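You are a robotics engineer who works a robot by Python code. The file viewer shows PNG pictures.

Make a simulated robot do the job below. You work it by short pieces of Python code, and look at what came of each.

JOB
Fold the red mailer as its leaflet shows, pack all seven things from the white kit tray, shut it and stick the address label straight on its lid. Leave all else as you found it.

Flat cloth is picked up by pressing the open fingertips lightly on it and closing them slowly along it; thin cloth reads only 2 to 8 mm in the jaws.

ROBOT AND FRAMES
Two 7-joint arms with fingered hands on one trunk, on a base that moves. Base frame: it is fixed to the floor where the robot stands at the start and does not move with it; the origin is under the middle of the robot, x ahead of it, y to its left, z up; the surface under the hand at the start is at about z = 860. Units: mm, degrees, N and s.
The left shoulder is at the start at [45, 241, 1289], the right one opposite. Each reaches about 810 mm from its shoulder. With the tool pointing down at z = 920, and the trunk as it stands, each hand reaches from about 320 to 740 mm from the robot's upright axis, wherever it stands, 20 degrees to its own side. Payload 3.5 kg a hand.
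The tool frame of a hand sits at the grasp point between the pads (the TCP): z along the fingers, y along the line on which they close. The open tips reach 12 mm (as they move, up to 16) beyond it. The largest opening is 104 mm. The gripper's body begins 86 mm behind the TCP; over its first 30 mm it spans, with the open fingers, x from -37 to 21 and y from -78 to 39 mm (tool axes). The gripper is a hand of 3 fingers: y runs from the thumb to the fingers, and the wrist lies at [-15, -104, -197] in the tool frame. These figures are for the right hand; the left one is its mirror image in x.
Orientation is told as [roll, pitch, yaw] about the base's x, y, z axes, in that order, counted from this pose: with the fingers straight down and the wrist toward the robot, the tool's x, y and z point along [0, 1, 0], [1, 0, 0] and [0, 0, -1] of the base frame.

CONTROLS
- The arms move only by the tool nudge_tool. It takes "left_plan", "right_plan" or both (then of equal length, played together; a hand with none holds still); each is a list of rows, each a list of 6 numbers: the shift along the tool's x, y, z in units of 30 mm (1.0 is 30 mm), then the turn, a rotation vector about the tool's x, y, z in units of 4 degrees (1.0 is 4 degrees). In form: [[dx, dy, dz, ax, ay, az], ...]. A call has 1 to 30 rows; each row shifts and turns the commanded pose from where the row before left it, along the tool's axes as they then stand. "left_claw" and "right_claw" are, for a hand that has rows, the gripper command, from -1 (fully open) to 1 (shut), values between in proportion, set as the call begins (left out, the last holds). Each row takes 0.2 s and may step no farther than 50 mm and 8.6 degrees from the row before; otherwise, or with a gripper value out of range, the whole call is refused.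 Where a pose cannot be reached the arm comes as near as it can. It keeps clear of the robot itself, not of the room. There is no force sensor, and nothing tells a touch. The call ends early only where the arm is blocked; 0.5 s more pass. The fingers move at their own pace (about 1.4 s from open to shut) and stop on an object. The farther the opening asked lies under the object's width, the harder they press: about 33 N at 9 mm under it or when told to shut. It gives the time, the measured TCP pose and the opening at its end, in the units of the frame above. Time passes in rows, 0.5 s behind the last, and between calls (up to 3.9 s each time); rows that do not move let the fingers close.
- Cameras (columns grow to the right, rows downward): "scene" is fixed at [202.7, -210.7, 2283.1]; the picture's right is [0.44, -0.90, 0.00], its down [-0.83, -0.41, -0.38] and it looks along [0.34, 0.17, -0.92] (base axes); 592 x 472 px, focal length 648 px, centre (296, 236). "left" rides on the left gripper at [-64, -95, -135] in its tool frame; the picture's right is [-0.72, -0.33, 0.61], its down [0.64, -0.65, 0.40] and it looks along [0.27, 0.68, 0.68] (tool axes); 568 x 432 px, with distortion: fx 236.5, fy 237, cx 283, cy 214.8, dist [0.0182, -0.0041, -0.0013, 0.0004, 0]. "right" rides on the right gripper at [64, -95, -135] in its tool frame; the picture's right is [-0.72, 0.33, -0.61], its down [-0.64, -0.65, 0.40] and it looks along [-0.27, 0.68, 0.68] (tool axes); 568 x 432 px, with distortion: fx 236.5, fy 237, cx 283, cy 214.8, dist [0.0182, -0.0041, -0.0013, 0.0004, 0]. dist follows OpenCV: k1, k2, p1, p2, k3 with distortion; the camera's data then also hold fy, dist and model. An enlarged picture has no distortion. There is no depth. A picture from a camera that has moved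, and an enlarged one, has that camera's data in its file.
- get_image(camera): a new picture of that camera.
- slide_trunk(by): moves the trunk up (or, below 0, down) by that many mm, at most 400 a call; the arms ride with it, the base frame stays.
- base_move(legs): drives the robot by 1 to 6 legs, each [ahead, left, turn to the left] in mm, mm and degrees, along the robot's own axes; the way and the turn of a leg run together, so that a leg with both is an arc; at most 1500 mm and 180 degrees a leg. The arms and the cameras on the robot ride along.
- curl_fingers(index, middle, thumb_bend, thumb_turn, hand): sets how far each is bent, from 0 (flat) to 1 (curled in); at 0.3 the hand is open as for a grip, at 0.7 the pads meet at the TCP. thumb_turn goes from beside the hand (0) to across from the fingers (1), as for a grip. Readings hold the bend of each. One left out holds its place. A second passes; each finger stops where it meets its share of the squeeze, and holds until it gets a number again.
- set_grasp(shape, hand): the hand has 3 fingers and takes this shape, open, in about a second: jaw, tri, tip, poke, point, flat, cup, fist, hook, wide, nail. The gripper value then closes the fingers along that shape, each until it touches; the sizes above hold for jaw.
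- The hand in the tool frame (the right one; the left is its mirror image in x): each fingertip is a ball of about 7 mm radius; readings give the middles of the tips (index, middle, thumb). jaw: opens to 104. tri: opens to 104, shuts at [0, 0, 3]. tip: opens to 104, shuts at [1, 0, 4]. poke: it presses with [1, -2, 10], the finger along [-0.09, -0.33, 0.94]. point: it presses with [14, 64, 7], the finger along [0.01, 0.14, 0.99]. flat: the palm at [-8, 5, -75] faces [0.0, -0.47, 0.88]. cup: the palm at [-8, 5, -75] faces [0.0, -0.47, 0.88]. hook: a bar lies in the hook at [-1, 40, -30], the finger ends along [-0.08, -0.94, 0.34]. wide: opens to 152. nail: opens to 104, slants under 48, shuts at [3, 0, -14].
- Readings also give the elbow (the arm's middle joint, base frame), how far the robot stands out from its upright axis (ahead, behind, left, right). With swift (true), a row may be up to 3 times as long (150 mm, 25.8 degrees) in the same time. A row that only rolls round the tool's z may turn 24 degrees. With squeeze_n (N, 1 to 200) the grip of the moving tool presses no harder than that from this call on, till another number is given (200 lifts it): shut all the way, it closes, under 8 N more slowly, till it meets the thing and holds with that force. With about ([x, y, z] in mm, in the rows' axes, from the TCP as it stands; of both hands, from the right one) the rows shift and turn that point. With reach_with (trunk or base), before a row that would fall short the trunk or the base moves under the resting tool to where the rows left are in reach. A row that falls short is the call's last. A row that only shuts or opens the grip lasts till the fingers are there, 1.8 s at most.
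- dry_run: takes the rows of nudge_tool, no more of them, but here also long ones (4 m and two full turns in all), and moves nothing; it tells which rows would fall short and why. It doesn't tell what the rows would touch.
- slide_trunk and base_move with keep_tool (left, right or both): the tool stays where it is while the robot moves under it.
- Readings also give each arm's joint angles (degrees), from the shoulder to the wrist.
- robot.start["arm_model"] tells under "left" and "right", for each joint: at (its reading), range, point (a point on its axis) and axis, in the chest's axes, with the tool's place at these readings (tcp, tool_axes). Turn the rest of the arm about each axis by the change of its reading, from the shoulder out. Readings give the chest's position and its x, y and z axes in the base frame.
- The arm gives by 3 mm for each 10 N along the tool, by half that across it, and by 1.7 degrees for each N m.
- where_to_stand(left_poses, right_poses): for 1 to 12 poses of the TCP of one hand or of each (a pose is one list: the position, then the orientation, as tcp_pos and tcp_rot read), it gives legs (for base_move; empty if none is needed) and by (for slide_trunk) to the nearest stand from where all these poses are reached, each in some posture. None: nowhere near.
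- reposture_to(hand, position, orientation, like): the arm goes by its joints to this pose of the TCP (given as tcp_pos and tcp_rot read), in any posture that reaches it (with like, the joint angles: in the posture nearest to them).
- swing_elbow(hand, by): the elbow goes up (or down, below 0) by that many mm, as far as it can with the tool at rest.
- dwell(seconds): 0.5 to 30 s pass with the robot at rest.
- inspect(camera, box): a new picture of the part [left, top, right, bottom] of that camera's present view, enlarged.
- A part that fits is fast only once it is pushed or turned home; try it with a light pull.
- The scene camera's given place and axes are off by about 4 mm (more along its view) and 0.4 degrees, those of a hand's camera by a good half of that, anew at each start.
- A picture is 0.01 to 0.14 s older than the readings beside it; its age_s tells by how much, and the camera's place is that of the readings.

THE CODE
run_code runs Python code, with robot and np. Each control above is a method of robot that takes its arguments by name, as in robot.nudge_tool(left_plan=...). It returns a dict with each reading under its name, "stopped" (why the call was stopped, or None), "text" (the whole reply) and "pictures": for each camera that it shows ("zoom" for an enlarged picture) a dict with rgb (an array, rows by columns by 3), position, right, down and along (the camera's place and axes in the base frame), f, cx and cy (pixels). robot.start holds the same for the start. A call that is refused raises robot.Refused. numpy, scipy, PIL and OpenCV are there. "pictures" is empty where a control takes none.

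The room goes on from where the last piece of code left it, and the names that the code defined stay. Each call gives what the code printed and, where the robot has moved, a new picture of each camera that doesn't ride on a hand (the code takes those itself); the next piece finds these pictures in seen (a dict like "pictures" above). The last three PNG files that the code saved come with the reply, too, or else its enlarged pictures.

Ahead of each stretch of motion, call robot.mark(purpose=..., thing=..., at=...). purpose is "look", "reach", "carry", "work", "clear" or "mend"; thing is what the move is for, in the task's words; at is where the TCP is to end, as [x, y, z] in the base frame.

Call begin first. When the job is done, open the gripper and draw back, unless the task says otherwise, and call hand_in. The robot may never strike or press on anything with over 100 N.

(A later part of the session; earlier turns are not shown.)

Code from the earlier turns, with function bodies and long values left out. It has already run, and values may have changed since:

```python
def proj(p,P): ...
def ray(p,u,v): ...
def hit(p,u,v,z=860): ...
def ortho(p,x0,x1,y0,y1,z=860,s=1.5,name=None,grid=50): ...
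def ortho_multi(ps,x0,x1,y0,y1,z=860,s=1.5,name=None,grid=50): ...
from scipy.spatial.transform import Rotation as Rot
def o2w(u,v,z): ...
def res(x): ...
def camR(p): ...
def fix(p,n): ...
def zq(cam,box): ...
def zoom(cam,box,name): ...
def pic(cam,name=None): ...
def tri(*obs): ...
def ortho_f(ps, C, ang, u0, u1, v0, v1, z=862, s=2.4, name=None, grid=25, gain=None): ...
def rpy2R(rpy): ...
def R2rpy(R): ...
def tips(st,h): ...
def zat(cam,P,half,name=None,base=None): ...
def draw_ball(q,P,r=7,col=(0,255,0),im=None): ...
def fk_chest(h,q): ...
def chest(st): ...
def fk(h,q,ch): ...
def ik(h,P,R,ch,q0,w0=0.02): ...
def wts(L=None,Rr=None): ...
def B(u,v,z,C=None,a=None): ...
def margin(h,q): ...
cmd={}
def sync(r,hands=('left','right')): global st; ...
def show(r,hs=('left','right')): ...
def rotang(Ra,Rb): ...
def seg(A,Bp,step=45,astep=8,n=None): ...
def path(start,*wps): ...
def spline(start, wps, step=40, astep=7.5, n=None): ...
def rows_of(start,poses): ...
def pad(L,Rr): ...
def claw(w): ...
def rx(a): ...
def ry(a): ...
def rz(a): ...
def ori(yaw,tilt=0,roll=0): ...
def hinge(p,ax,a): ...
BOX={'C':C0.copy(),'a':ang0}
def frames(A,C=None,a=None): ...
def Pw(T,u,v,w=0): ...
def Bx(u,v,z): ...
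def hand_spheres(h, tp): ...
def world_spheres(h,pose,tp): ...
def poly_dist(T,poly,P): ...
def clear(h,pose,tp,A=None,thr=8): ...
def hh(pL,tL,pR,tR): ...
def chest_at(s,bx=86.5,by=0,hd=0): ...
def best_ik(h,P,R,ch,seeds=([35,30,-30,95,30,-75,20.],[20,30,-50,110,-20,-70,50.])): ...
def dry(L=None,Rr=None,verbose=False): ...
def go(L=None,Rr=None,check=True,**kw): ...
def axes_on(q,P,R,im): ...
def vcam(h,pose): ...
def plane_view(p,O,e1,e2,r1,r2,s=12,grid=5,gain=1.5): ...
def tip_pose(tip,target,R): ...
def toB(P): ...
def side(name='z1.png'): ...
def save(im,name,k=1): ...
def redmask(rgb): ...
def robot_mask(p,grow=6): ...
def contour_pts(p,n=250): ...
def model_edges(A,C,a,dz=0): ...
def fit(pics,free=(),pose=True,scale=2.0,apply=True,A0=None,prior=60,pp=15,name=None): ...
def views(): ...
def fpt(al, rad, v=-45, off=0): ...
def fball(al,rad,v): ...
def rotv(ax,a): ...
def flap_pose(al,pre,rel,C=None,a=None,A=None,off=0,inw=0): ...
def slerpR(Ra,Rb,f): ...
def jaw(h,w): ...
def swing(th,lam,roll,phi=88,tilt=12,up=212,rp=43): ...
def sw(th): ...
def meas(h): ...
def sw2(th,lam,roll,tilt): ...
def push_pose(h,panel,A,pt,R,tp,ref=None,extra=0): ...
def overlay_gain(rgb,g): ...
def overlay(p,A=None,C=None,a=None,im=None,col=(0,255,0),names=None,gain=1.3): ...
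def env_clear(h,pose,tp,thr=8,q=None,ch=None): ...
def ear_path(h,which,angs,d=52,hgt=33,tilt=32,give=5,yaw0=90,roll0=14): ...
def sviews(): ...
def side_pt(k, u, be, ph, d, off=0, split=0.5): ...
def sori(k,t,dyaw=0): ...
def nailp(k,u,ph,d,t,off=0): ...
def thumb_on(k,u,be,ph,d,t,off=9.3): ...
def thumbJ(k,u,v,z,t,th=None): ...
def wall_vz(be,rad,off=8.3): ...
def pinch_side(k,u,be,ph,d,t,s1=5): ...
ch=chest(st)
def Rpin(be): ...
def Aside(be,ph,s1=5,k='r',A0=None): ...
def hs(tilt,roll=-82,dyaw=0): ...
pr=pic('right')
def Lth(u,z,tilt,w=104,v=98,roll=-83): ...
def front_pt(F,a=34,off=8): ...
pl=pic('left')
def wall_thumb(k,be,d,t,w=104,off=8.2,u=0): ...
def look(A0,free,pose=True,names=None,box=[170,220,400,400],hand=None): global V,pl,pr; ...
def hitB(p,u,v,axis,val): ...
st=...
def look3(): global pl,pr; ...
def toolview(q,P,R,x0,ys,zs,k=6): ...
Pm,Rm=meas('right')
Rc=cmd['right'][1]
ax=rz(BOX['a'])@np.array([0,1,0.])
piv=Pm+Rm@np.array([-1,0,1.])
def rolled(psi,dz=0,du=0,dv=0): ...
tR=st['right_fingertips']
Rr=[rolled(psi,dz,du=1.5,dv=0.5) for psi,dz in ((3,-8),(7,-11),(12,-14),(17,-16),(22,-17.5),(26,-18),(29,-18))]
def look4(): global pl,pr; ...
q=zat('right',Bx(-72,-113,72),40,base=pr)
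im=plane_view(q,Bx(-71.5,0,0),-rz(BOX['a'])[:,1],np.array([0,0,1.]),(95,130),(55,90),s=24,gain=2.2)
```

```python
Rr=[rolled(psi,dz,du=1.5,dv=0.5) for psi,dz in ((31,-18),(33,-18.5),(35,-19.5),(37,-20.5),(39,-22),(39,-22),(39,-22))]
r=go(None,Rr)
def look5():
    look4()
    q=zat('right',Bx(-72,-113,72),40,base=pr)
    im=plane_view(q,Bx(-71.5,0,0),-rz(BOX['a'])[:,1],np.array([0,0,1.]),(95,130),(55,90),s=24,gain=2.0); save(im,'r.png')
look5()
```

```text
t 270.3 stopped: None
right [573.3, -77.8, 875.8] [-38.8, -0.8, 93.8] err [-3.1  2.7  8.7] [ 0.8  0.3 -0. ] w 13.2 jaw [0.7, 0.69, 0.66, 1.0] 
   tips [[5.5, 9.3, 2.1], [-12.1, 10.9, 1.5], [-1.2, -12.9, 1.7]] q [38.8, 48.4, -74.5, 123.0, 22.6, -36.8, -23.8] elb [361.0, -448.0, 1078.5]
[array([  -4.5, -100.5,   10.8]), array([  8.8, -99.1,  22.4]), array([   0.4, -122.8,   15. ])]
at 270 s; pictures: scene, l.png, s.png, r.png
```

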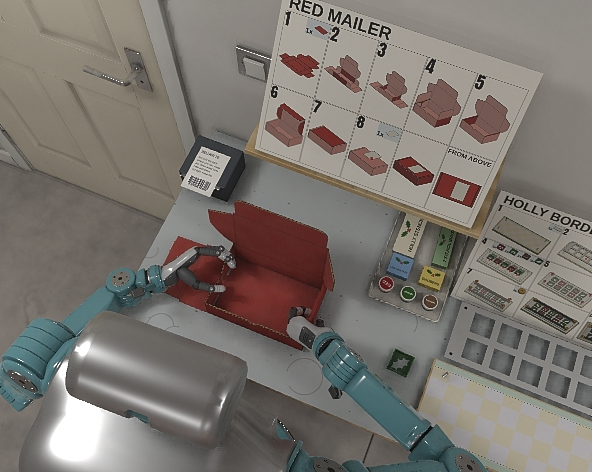

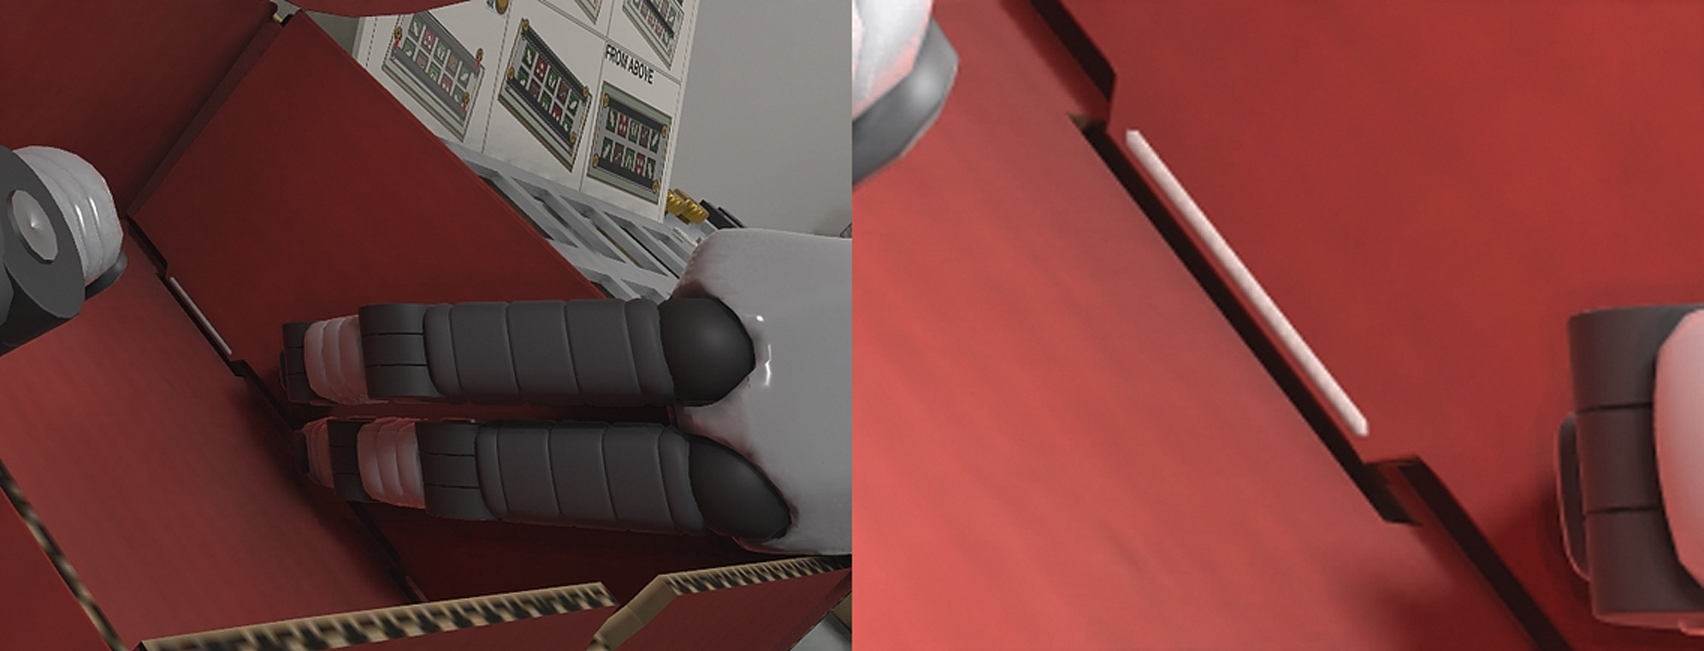

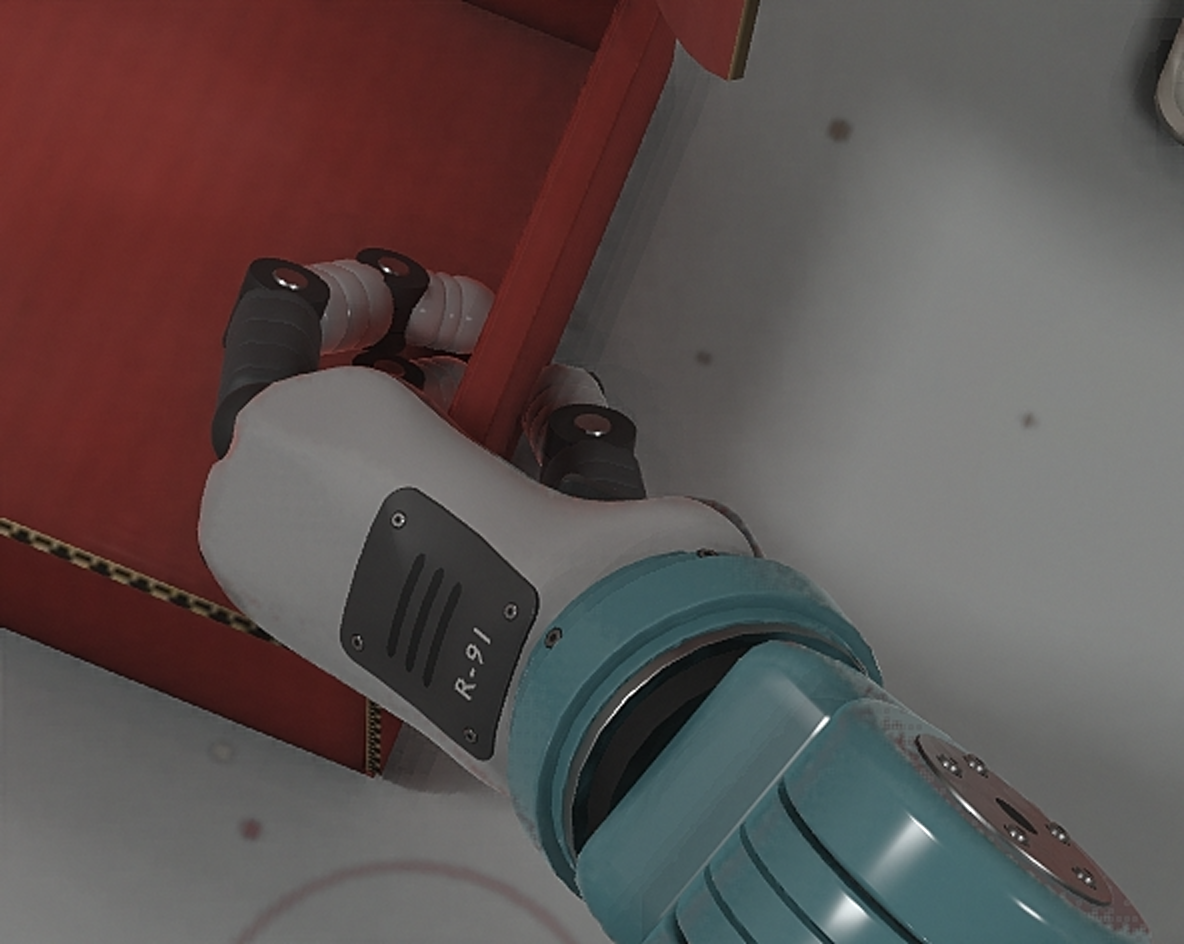

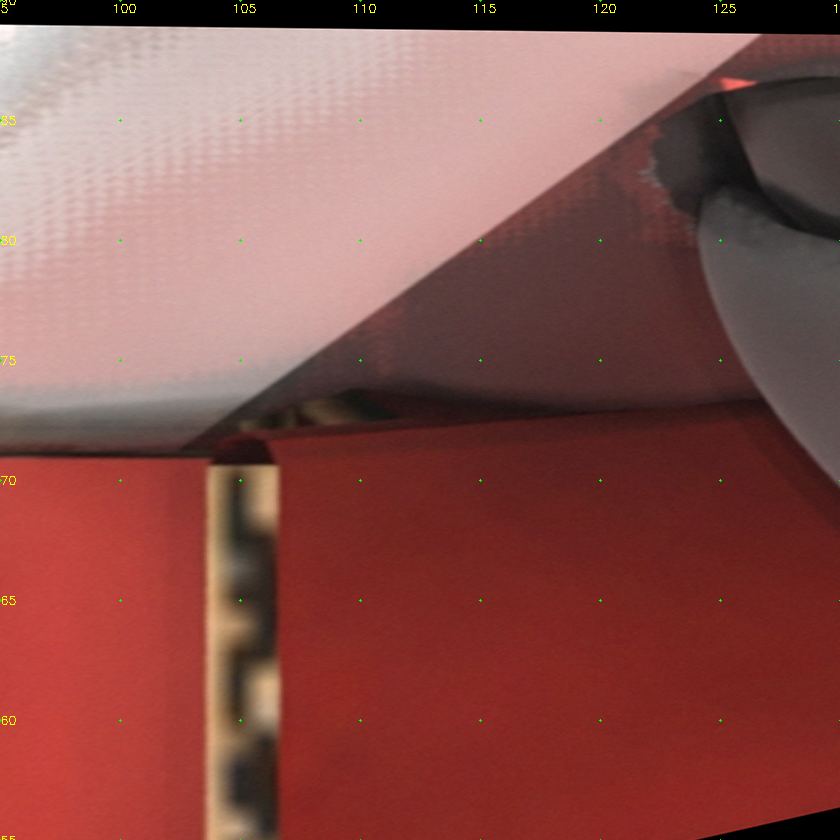

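```python
r=go(None,[cmd['right']]*12,rc=1,squeeze_n=200)
look5()
```

```text
t 272.8 stopped: None
right [572.9, -77.6, 876.7] [-39.0, -0.8, 93.8] err [-3.5  2.9  9.6] [ 0.8  0.1 -0. ] w 8.7 jaw [0.71, 0.7, 0.66, 1.0] 
   tips [[6.2, 7.5, 2.0], [-10.7, 8.5, 1.6], [0.5, -10.1, 1.8]] q [38.6, 48.4, -74.3, 123.0, 22.1, -36.8, -23.7] elb [361.0, -448.0, 1078.5]
[array([  -5.5, -102.1,   11.3]), array([   7.4, -101.2,   22.3]), array([  -1.2, -119.7,   14.8])]
at 273 s; pictures: scene, l.png, s.png, r.png
```

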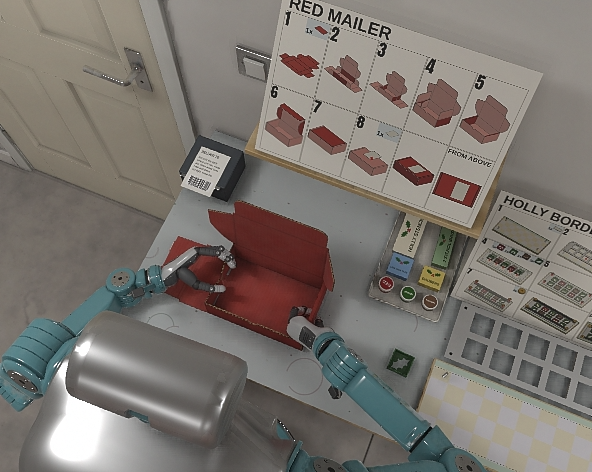

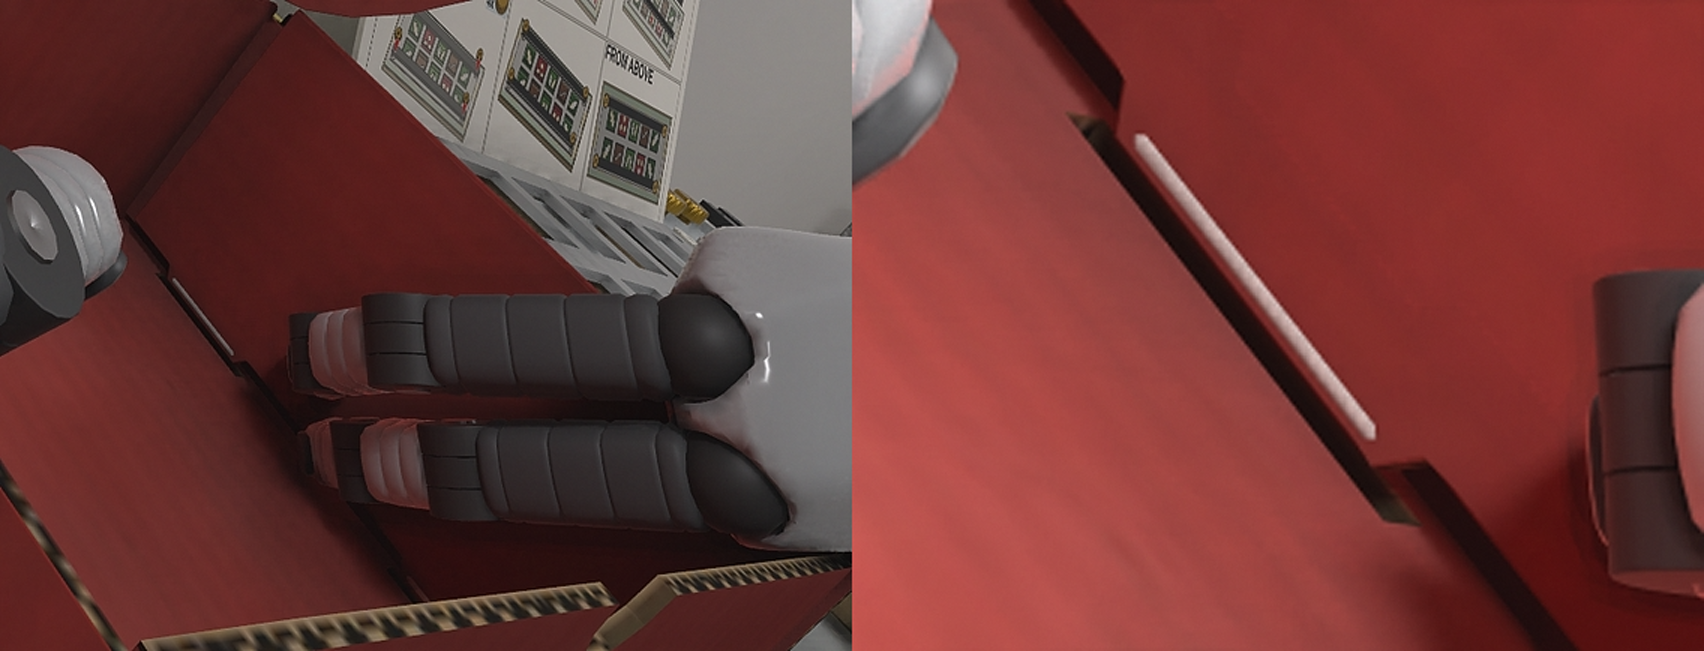

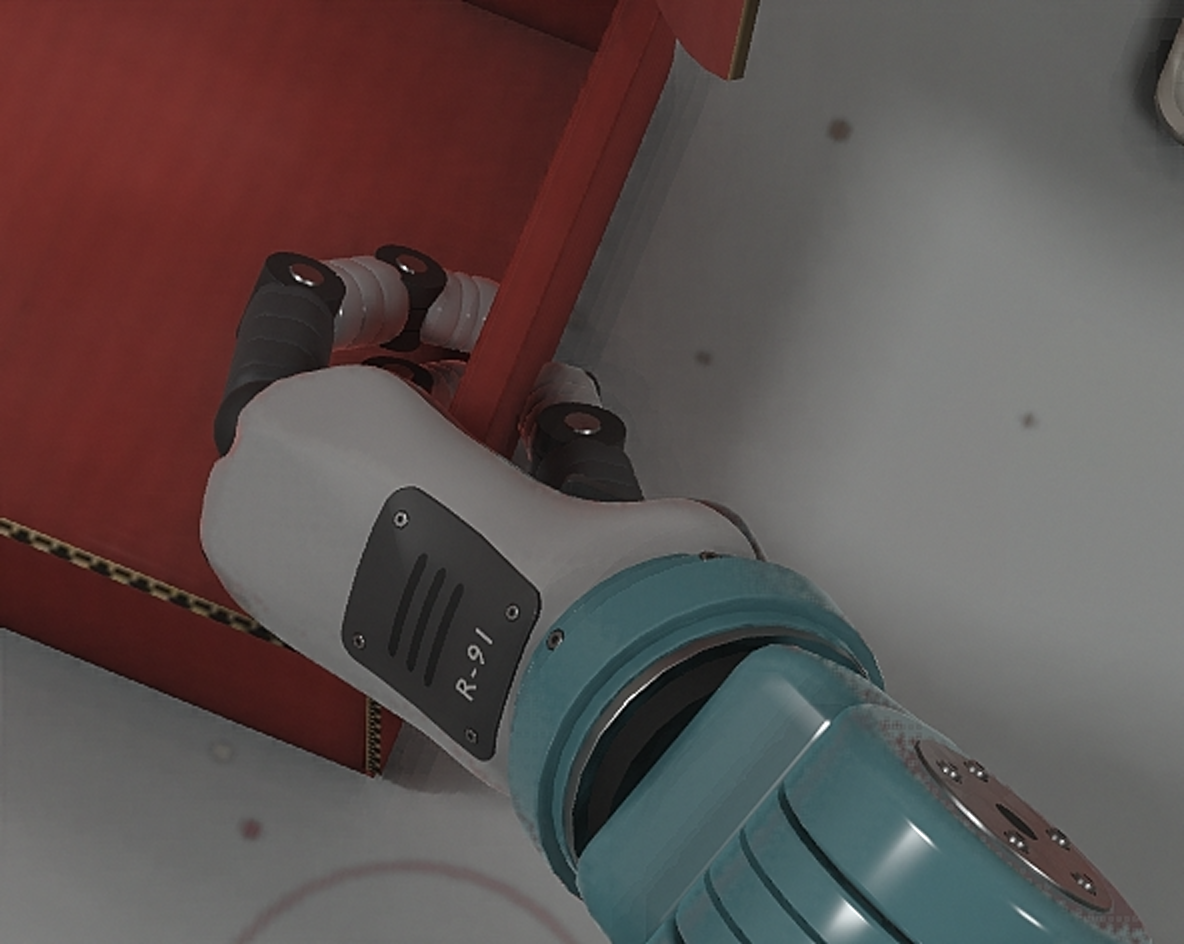

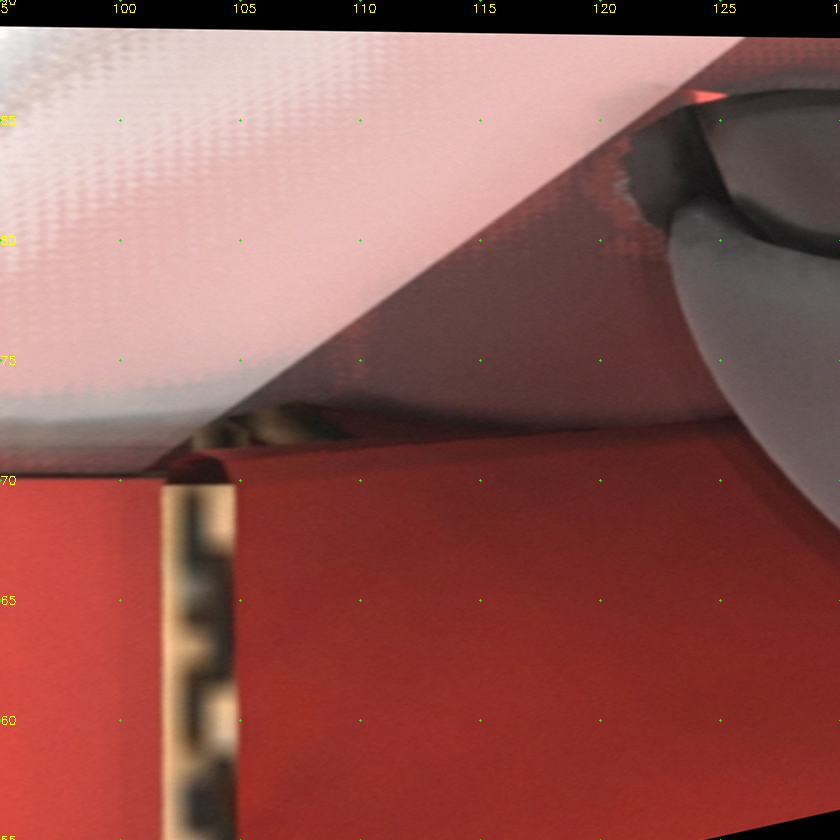

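```python
r=go(None,[cmd['right']]*5,rc=claw(24))
look5()
```

```text
t 275.1 stopped: None
right [574.1, -78.7, 877.5] [-39.2, -0.9, 93.9] err [-2.3  1.8 10.4] [ 0.9 -0.1  0.1] w 23.6 jaw [0.59, 0.6, 0.61, 1.0] 
   tips [[6.6, 21.0, 5.4], [-10.0, 20.3, 3.4], [0.1, -20.6, 3.0]] q [38.5, 48.7, -74.3, 123.1, 22.0, -36.4, -23.7] elb [361.5, -446.3, 1077.3]
[array([ -2.6, -89.7,   9.5]), array([  9. , -90.6,  21.5]), array([   1. , -131.4,   14.8])]
at 275 s; pictures: scene, l.png, s.png, r.png
```

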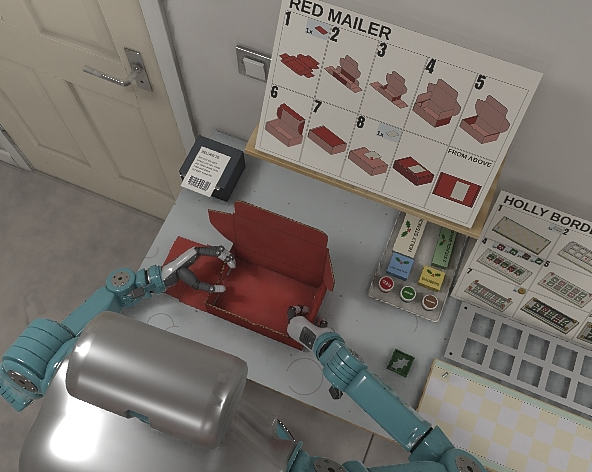

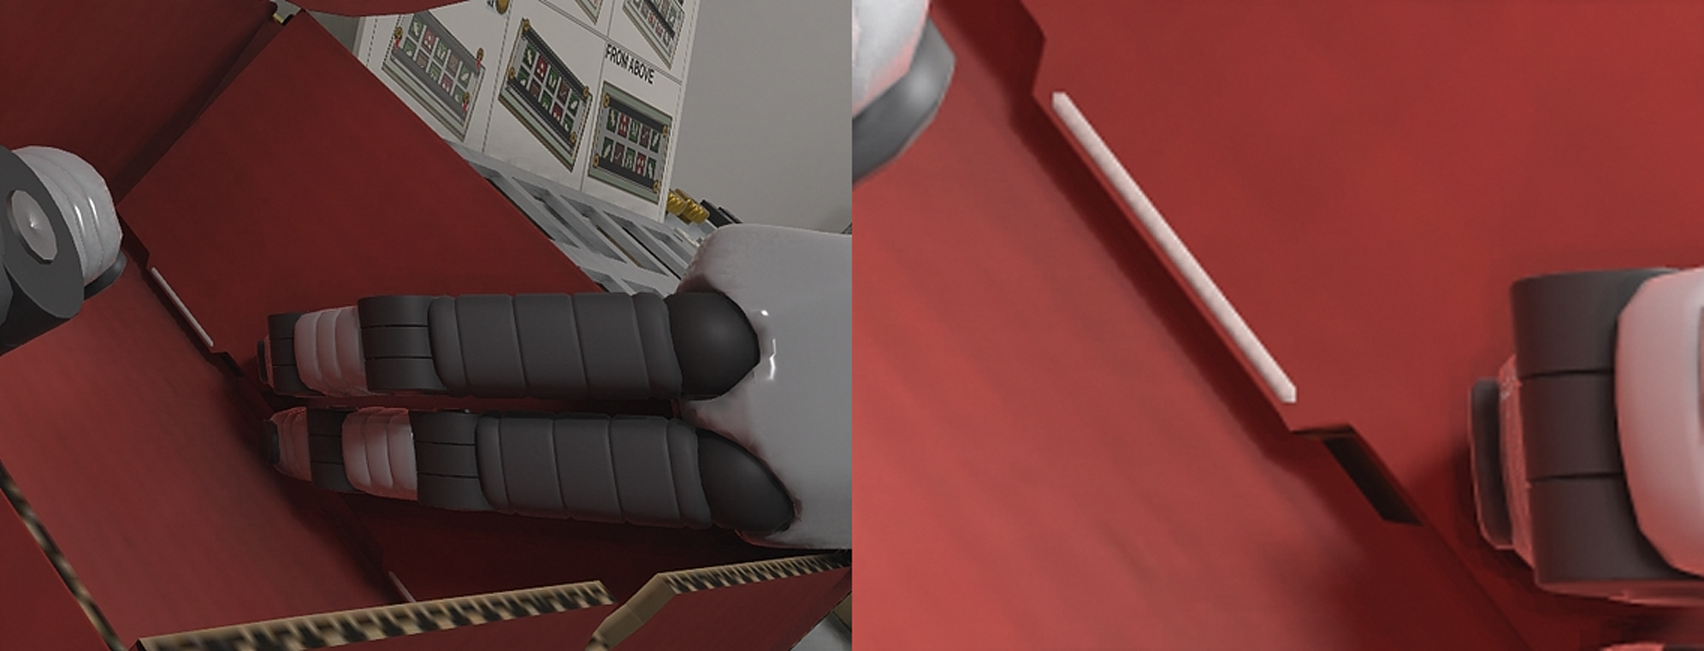

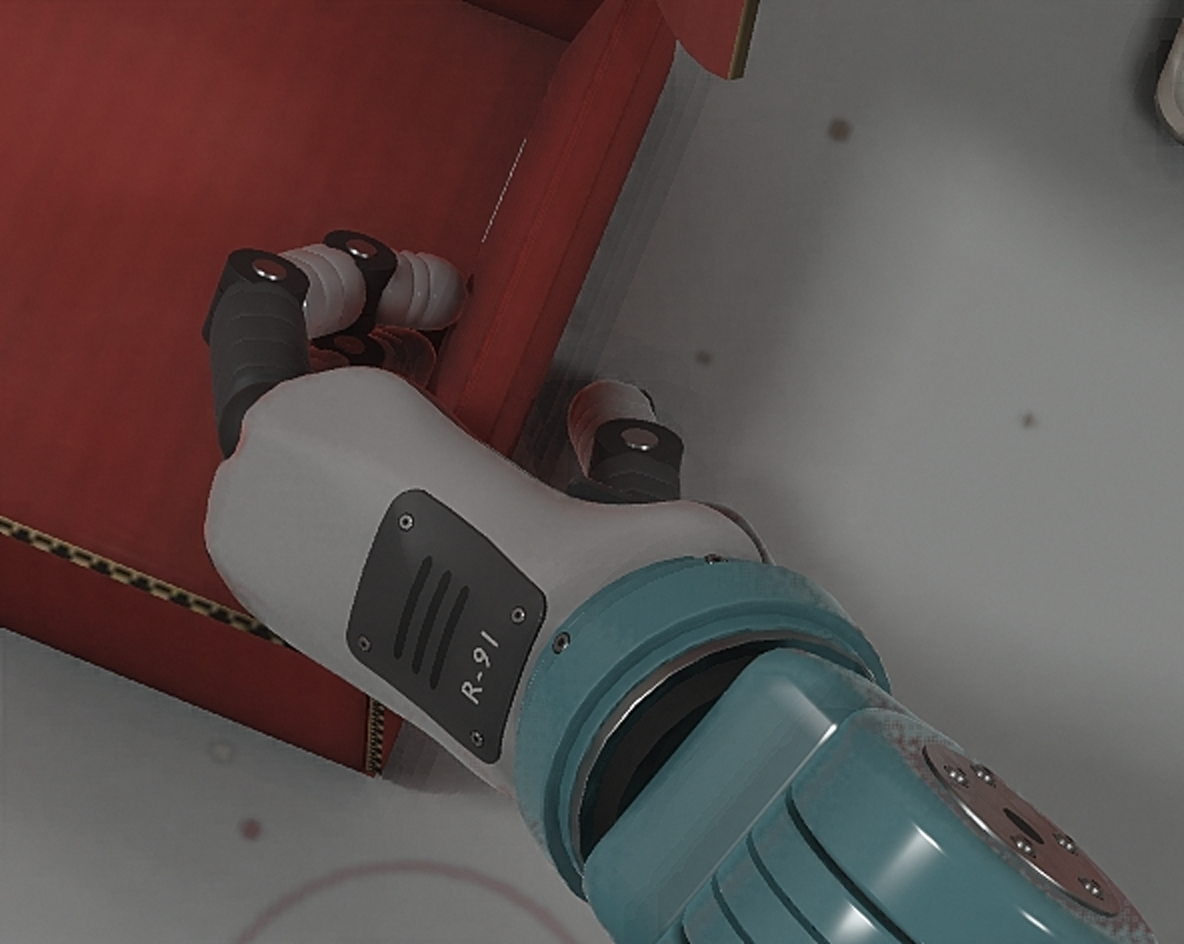

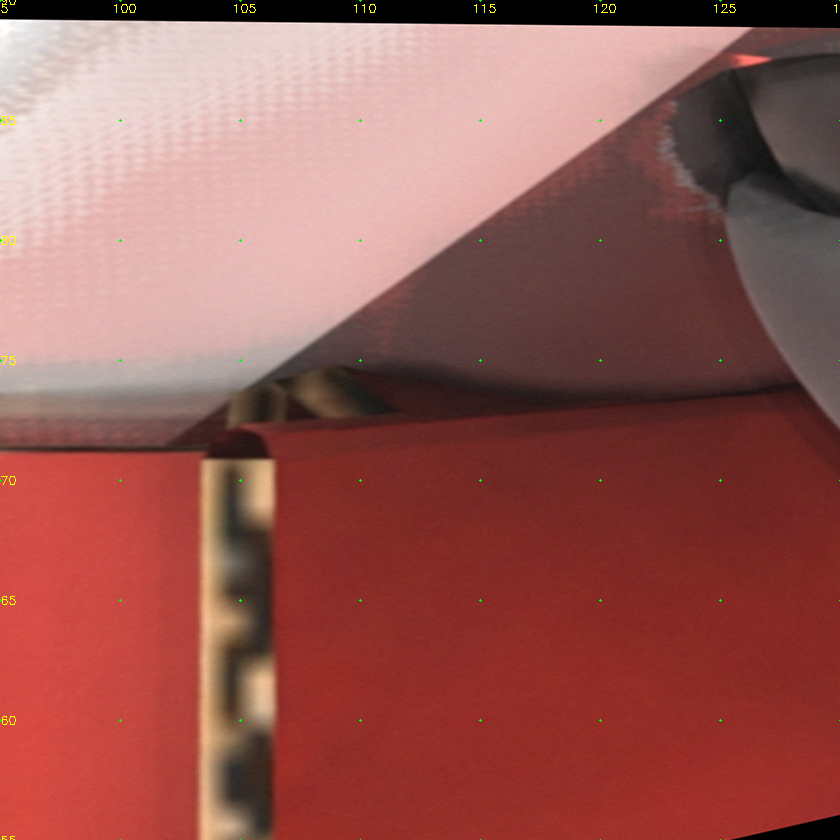

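```python
Pm,Rm=meas('right'); Qw=Bx(-60,-110.7,75.2); Qt=Rm.T@(Qw-Pm); print(Qt.round(1))
def palm(k,u,v,z,psi,tl):
    s=1 if k=='r' else -1
    R=rz(BOX['a'])@rx(-s*tl)@ry(-psi)@rz(-BOX['a'])@sori(k,0)
    return tip_pose(Qt*np.array([s,1,1]),Bx(u,v,z),R)
p=palm('r',-60,-110.7,75.2,39.2,0); print((p[0]-Pm).round(1),rotang(p[1],Rm))
q=st['right_joint angles']
for u,psi,tl,w in ((-50,41,6,34),(-40,43,12,42),(-30,45,18,50)):
    p=palm('r',u,-110,75,psi,tl); q,e=best_ik('right',p[0],p[1],ch,seeds=(q,))
    print(q.round(0),[toB(p[0]+p[1]@np.array(x)).round(0) for x in jaw('right',w)+[[8,33,-82],[8,43,-37]]],env_clear('right',p,jaw('right',w),thr=40,q=q),'|',clear('right',p,jaw('right',w),thr=4))
```

```text
[  9.4   1.1 -82.1]
[ 0.1 -1.   0. ] 0.9060488035995683
[ 41.  46. -75. 123.  21. -45. -26.] [array([  9., -94.,  10.]), array([ 22., -93.,  21.]), array([  13., -141.,   20.]), array([-49., -78.,  72.]), array([-19., -72.,  38.])]  | base-tipI:1.6 FEr-palm:-5.8 Sr-palm:-10.0 S1r-palm:-16.7 S2r-palm:-16.7 table-tipI:3.2
[ 44.  44. -77. 123.  20. -51. -28.] [array([ 21., -96.,  10.]), array([ 34., -94.,  21.]), array([  25., -150.,   26.]), array([-39., -79.,  69.]), array([ -8., -76.,  35.])]  | base-tipI:1.5 FEr-palm:-5.1 Sr-palm:-9.7 S1r-palm:-16.4 S2r-palm:-16.4 table-tipI:3.1
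[ 46.  42. -78. 122.  19. -57. -30.] [array([ 33., -99.,  10.]), array([ 45., -95.,  21.]), array([  37., -158.,   34.]), array([-29., -79.,  66.]), array([  3., -80.,  33.])]  | base-tipI:1.2 FEr-palm:-2.8 Sr-palm:-9.4 S1r-palm:-16.1 S2r-palm:-16.1 S2r-tipI:2.2 table-tipI:2.8
at 275 s; pictures: none, as the robot has not moved
```

```python
Rr=[palm('r',-58,-110.5,76.5,41,1),palm('r',-50,-110.3,77.5,45,7),palm('r',-38,-110,77.5,48,13),palm('r',-28,-110,77,51,18)]
Rr+=[palm('r',-28,-110,z,51,18) for z in (73,69,66,63,63,63)]
print([toB(Rr[3][0]+Rr[3][1]@np.array(x)).round(0) for x in jaw('right',48)])
r=go(None,Rr,rc=claw(48))
look5()
Pm,Rm=meas('right'); print('palm pt',toB(Pm+Rm@Qt).round(1))
```

```text
[array([ 41., -98.,  19.]), array([ 52., -93.,  31.]), array([  44., -155.,   43.])]
t 277.5 stopped: None
right [614.9, -86.1, 887.8] [-49.6, 17.7, 94.0] err [-2.6  3.7  6.6] [ 0.2  1.3 -0.2] w 46.4 jaw [0.52, 0.51, 0.52, 1.0] 
   tips [[6.1, 30.3, 4.1], [-10.7, 30.5, 3.8], [0.3, -32.0, 2.7]] q [44.4, 41.5, -78.0, 121.4, 12.8, -53.8, -30.6] elb [394.1, -418.4, 1074.0]
[array([ 38.5, -94.3,  11.6]), array([ 49.1, -90.1,  23.9]), array([  41.4, -152. ,   35.6])]
palm pt [ -29.3 -106.1   71.3]
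at 278 s; pictures: scene, l.png, s.png, r.png
```

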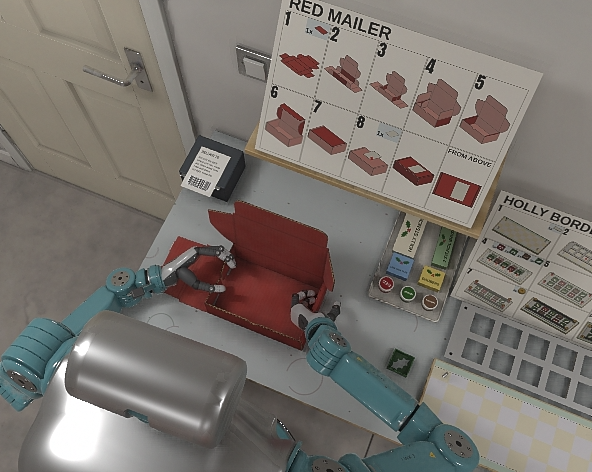

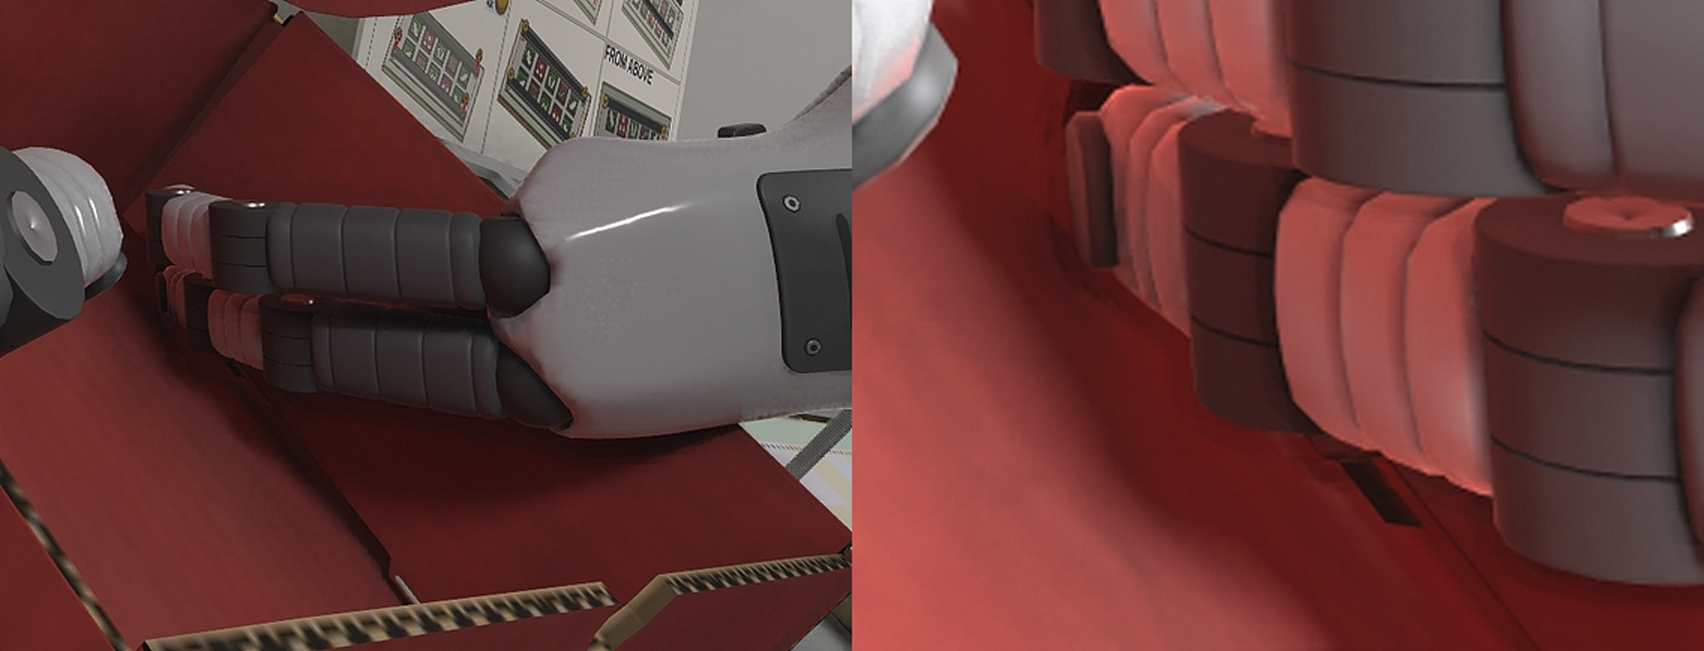

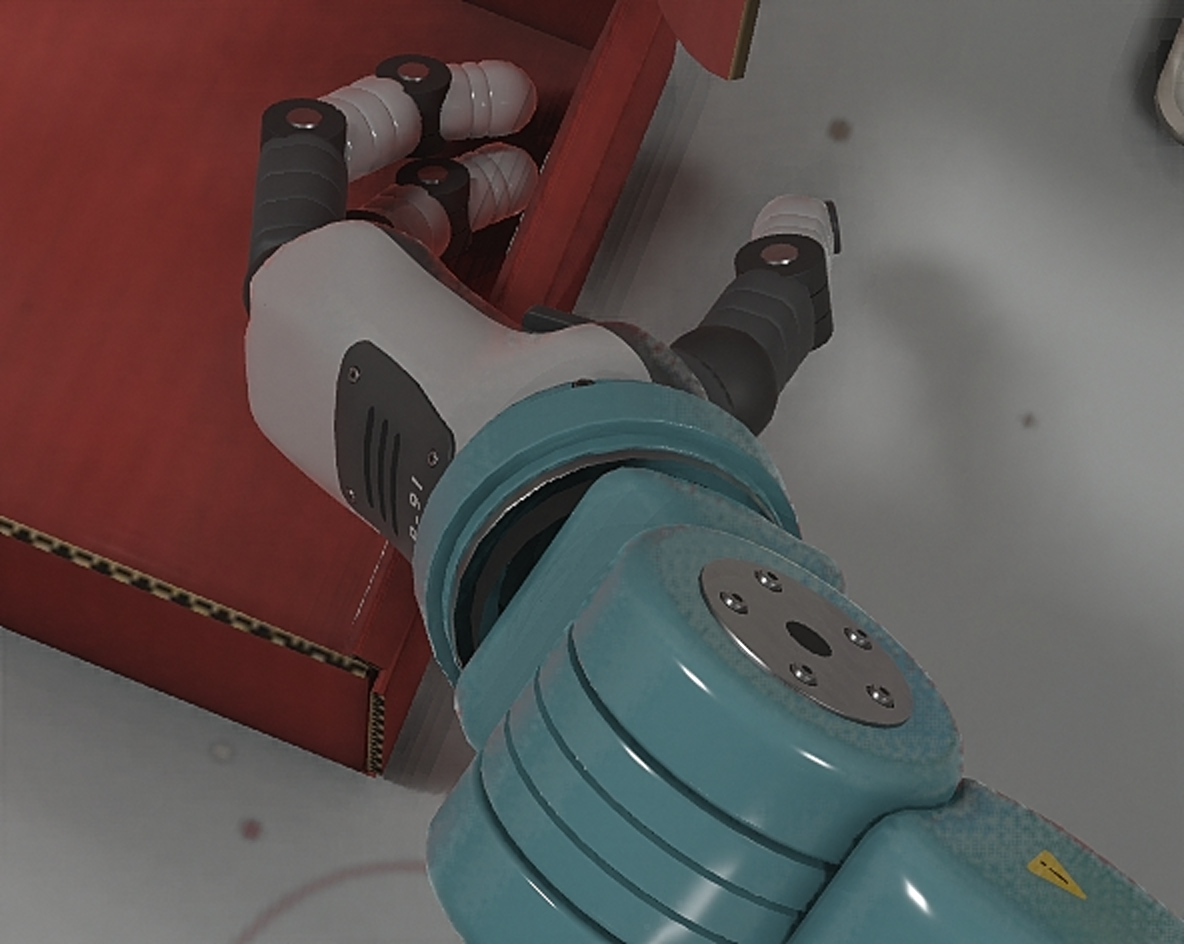

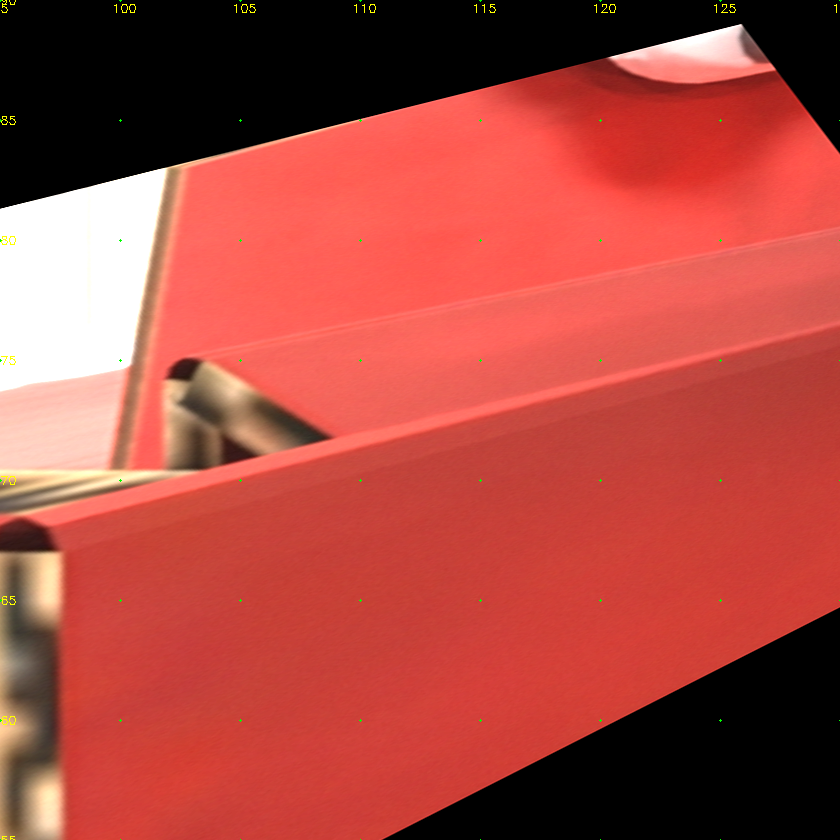

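```python
Rr=[palm('r',-28,-111,z,psi,18) for z,psi in ((61,52.5),(59,54),(57,55),(55.5,56))]
r=go(None,Rr+[Rr[-1]]*12)
def look6():
    global pl,pr
    pl=pic('left'); pr=pic('right')
    a=zat('left',Bx(0,-110,45),70,base=pl); b=zat('left',Bx(-12,-109,5),20,base=pl)
    save(np.hstack([a['rgb'],np.clip(b['rgb']*1.4,0,255).astype(np.uint8)]),'l.png',1.5)
    q=zat('right',Bx(-72,-113,72),40,base=pr)
    im=plane_view(q,Bx(-71.5,0,0),-rz(BOX['a'])[:,1],np.array([0,0,1.]),(88,123),(60,85),s=24,gain=1.6); save(im,'r.png')
    print([toB(t).round(1) for t in tips(st,'right')]); Pm,Rm=meas('right'); print('palm pt',toB(Pm+Rm@Qt).round(1))
look6()
```

```text
t 280.9 stopped: None
right [618.6, -83.5, 889.3] [-53.3, 17.5, 94.4] err [-2.4  5.2  9.7] [ 0.3  2.6 -0.2] w 47.7 jaw [0.52, 0.51, 0.52, 1.0] 
   tips [[4.5, 30.8, 4.2], [-10.7, 30.5, 3.8], [0.3, -32.0, 2.7]] q [42.9, 41.9, -78.1, 121.2, 8.1, -51.0, -30.6] elb [387.7, -420.3, 1071.0]
[array([ 43.6, -91. ,  14.2]), array([ 52.4, -87.5,  26.1]), array([  45.6, -149.6,   37.2])]
palm pt [ -28.3 -105.7   68.6]
at 281 s; pictures: scene, l.png, r.png
```

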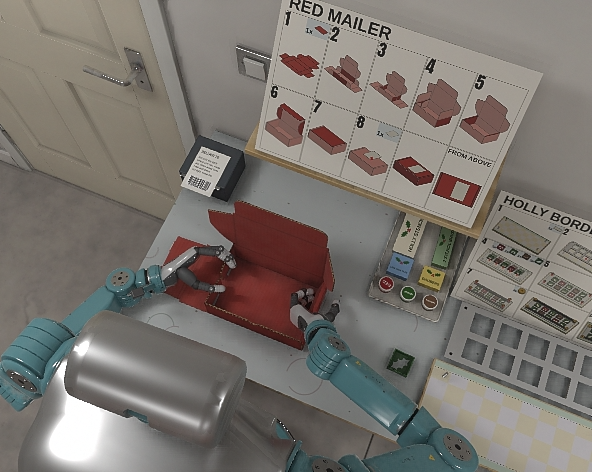

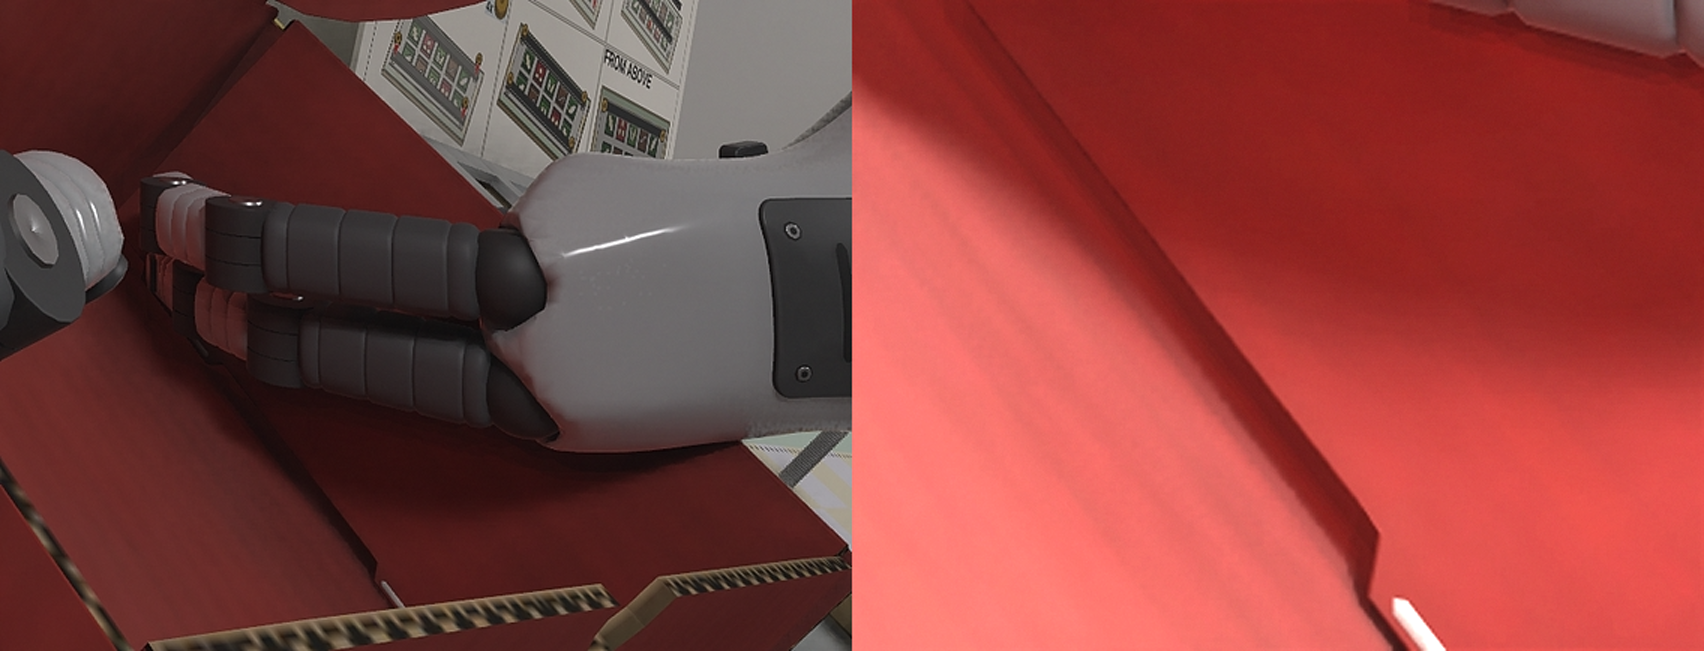

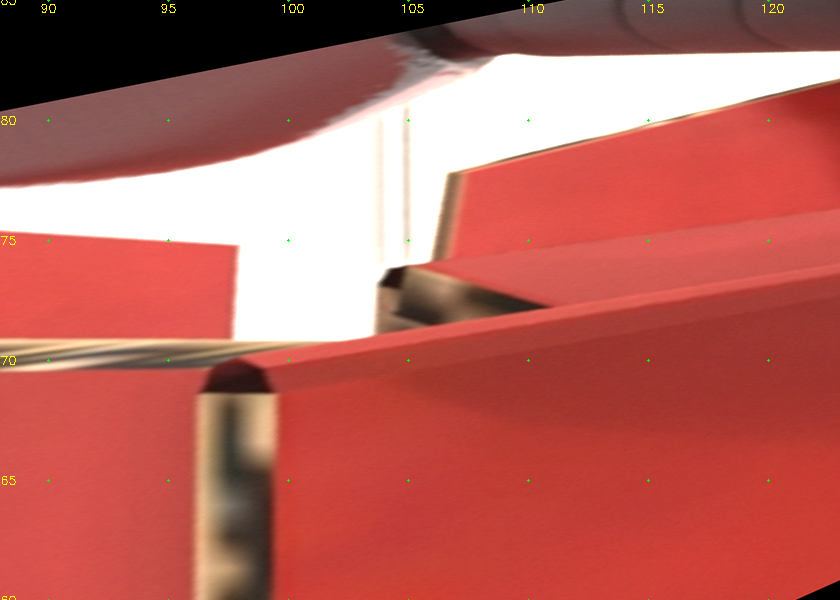

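```python
r=go(None,[cmd['right']]*12,rc=claw(16))
look6()
```

```text
t 284.7 stopped: None
right [617.9, -82.6, 887.7] [-53.8, 17.7, 94.0] err [-3.1  6.1  8.1] [ 0.2  2.1 -0.5] w 14.5 jaw [0.64, 0.66, 0.64, 1.0] 
   tips [[6.3, 14.6, 4.1], [-10.1, 11.9, 2.5], [1.0, -12.0, 1.8]] q [42.3, 41.5, -78.0, 121.0, 6.7, -51.4, -30.4] elb [386.4, -422.4, 1070.5]
[array([  42.2, -106. ,   16.1]), array([  50.6, -104.2,   30.4]), array([  43.5, -129.6,   29.6])]
palm pt [ -29.2 -104.3   66.3]
at 285 s; pictures: scene, l.png, r.png
```

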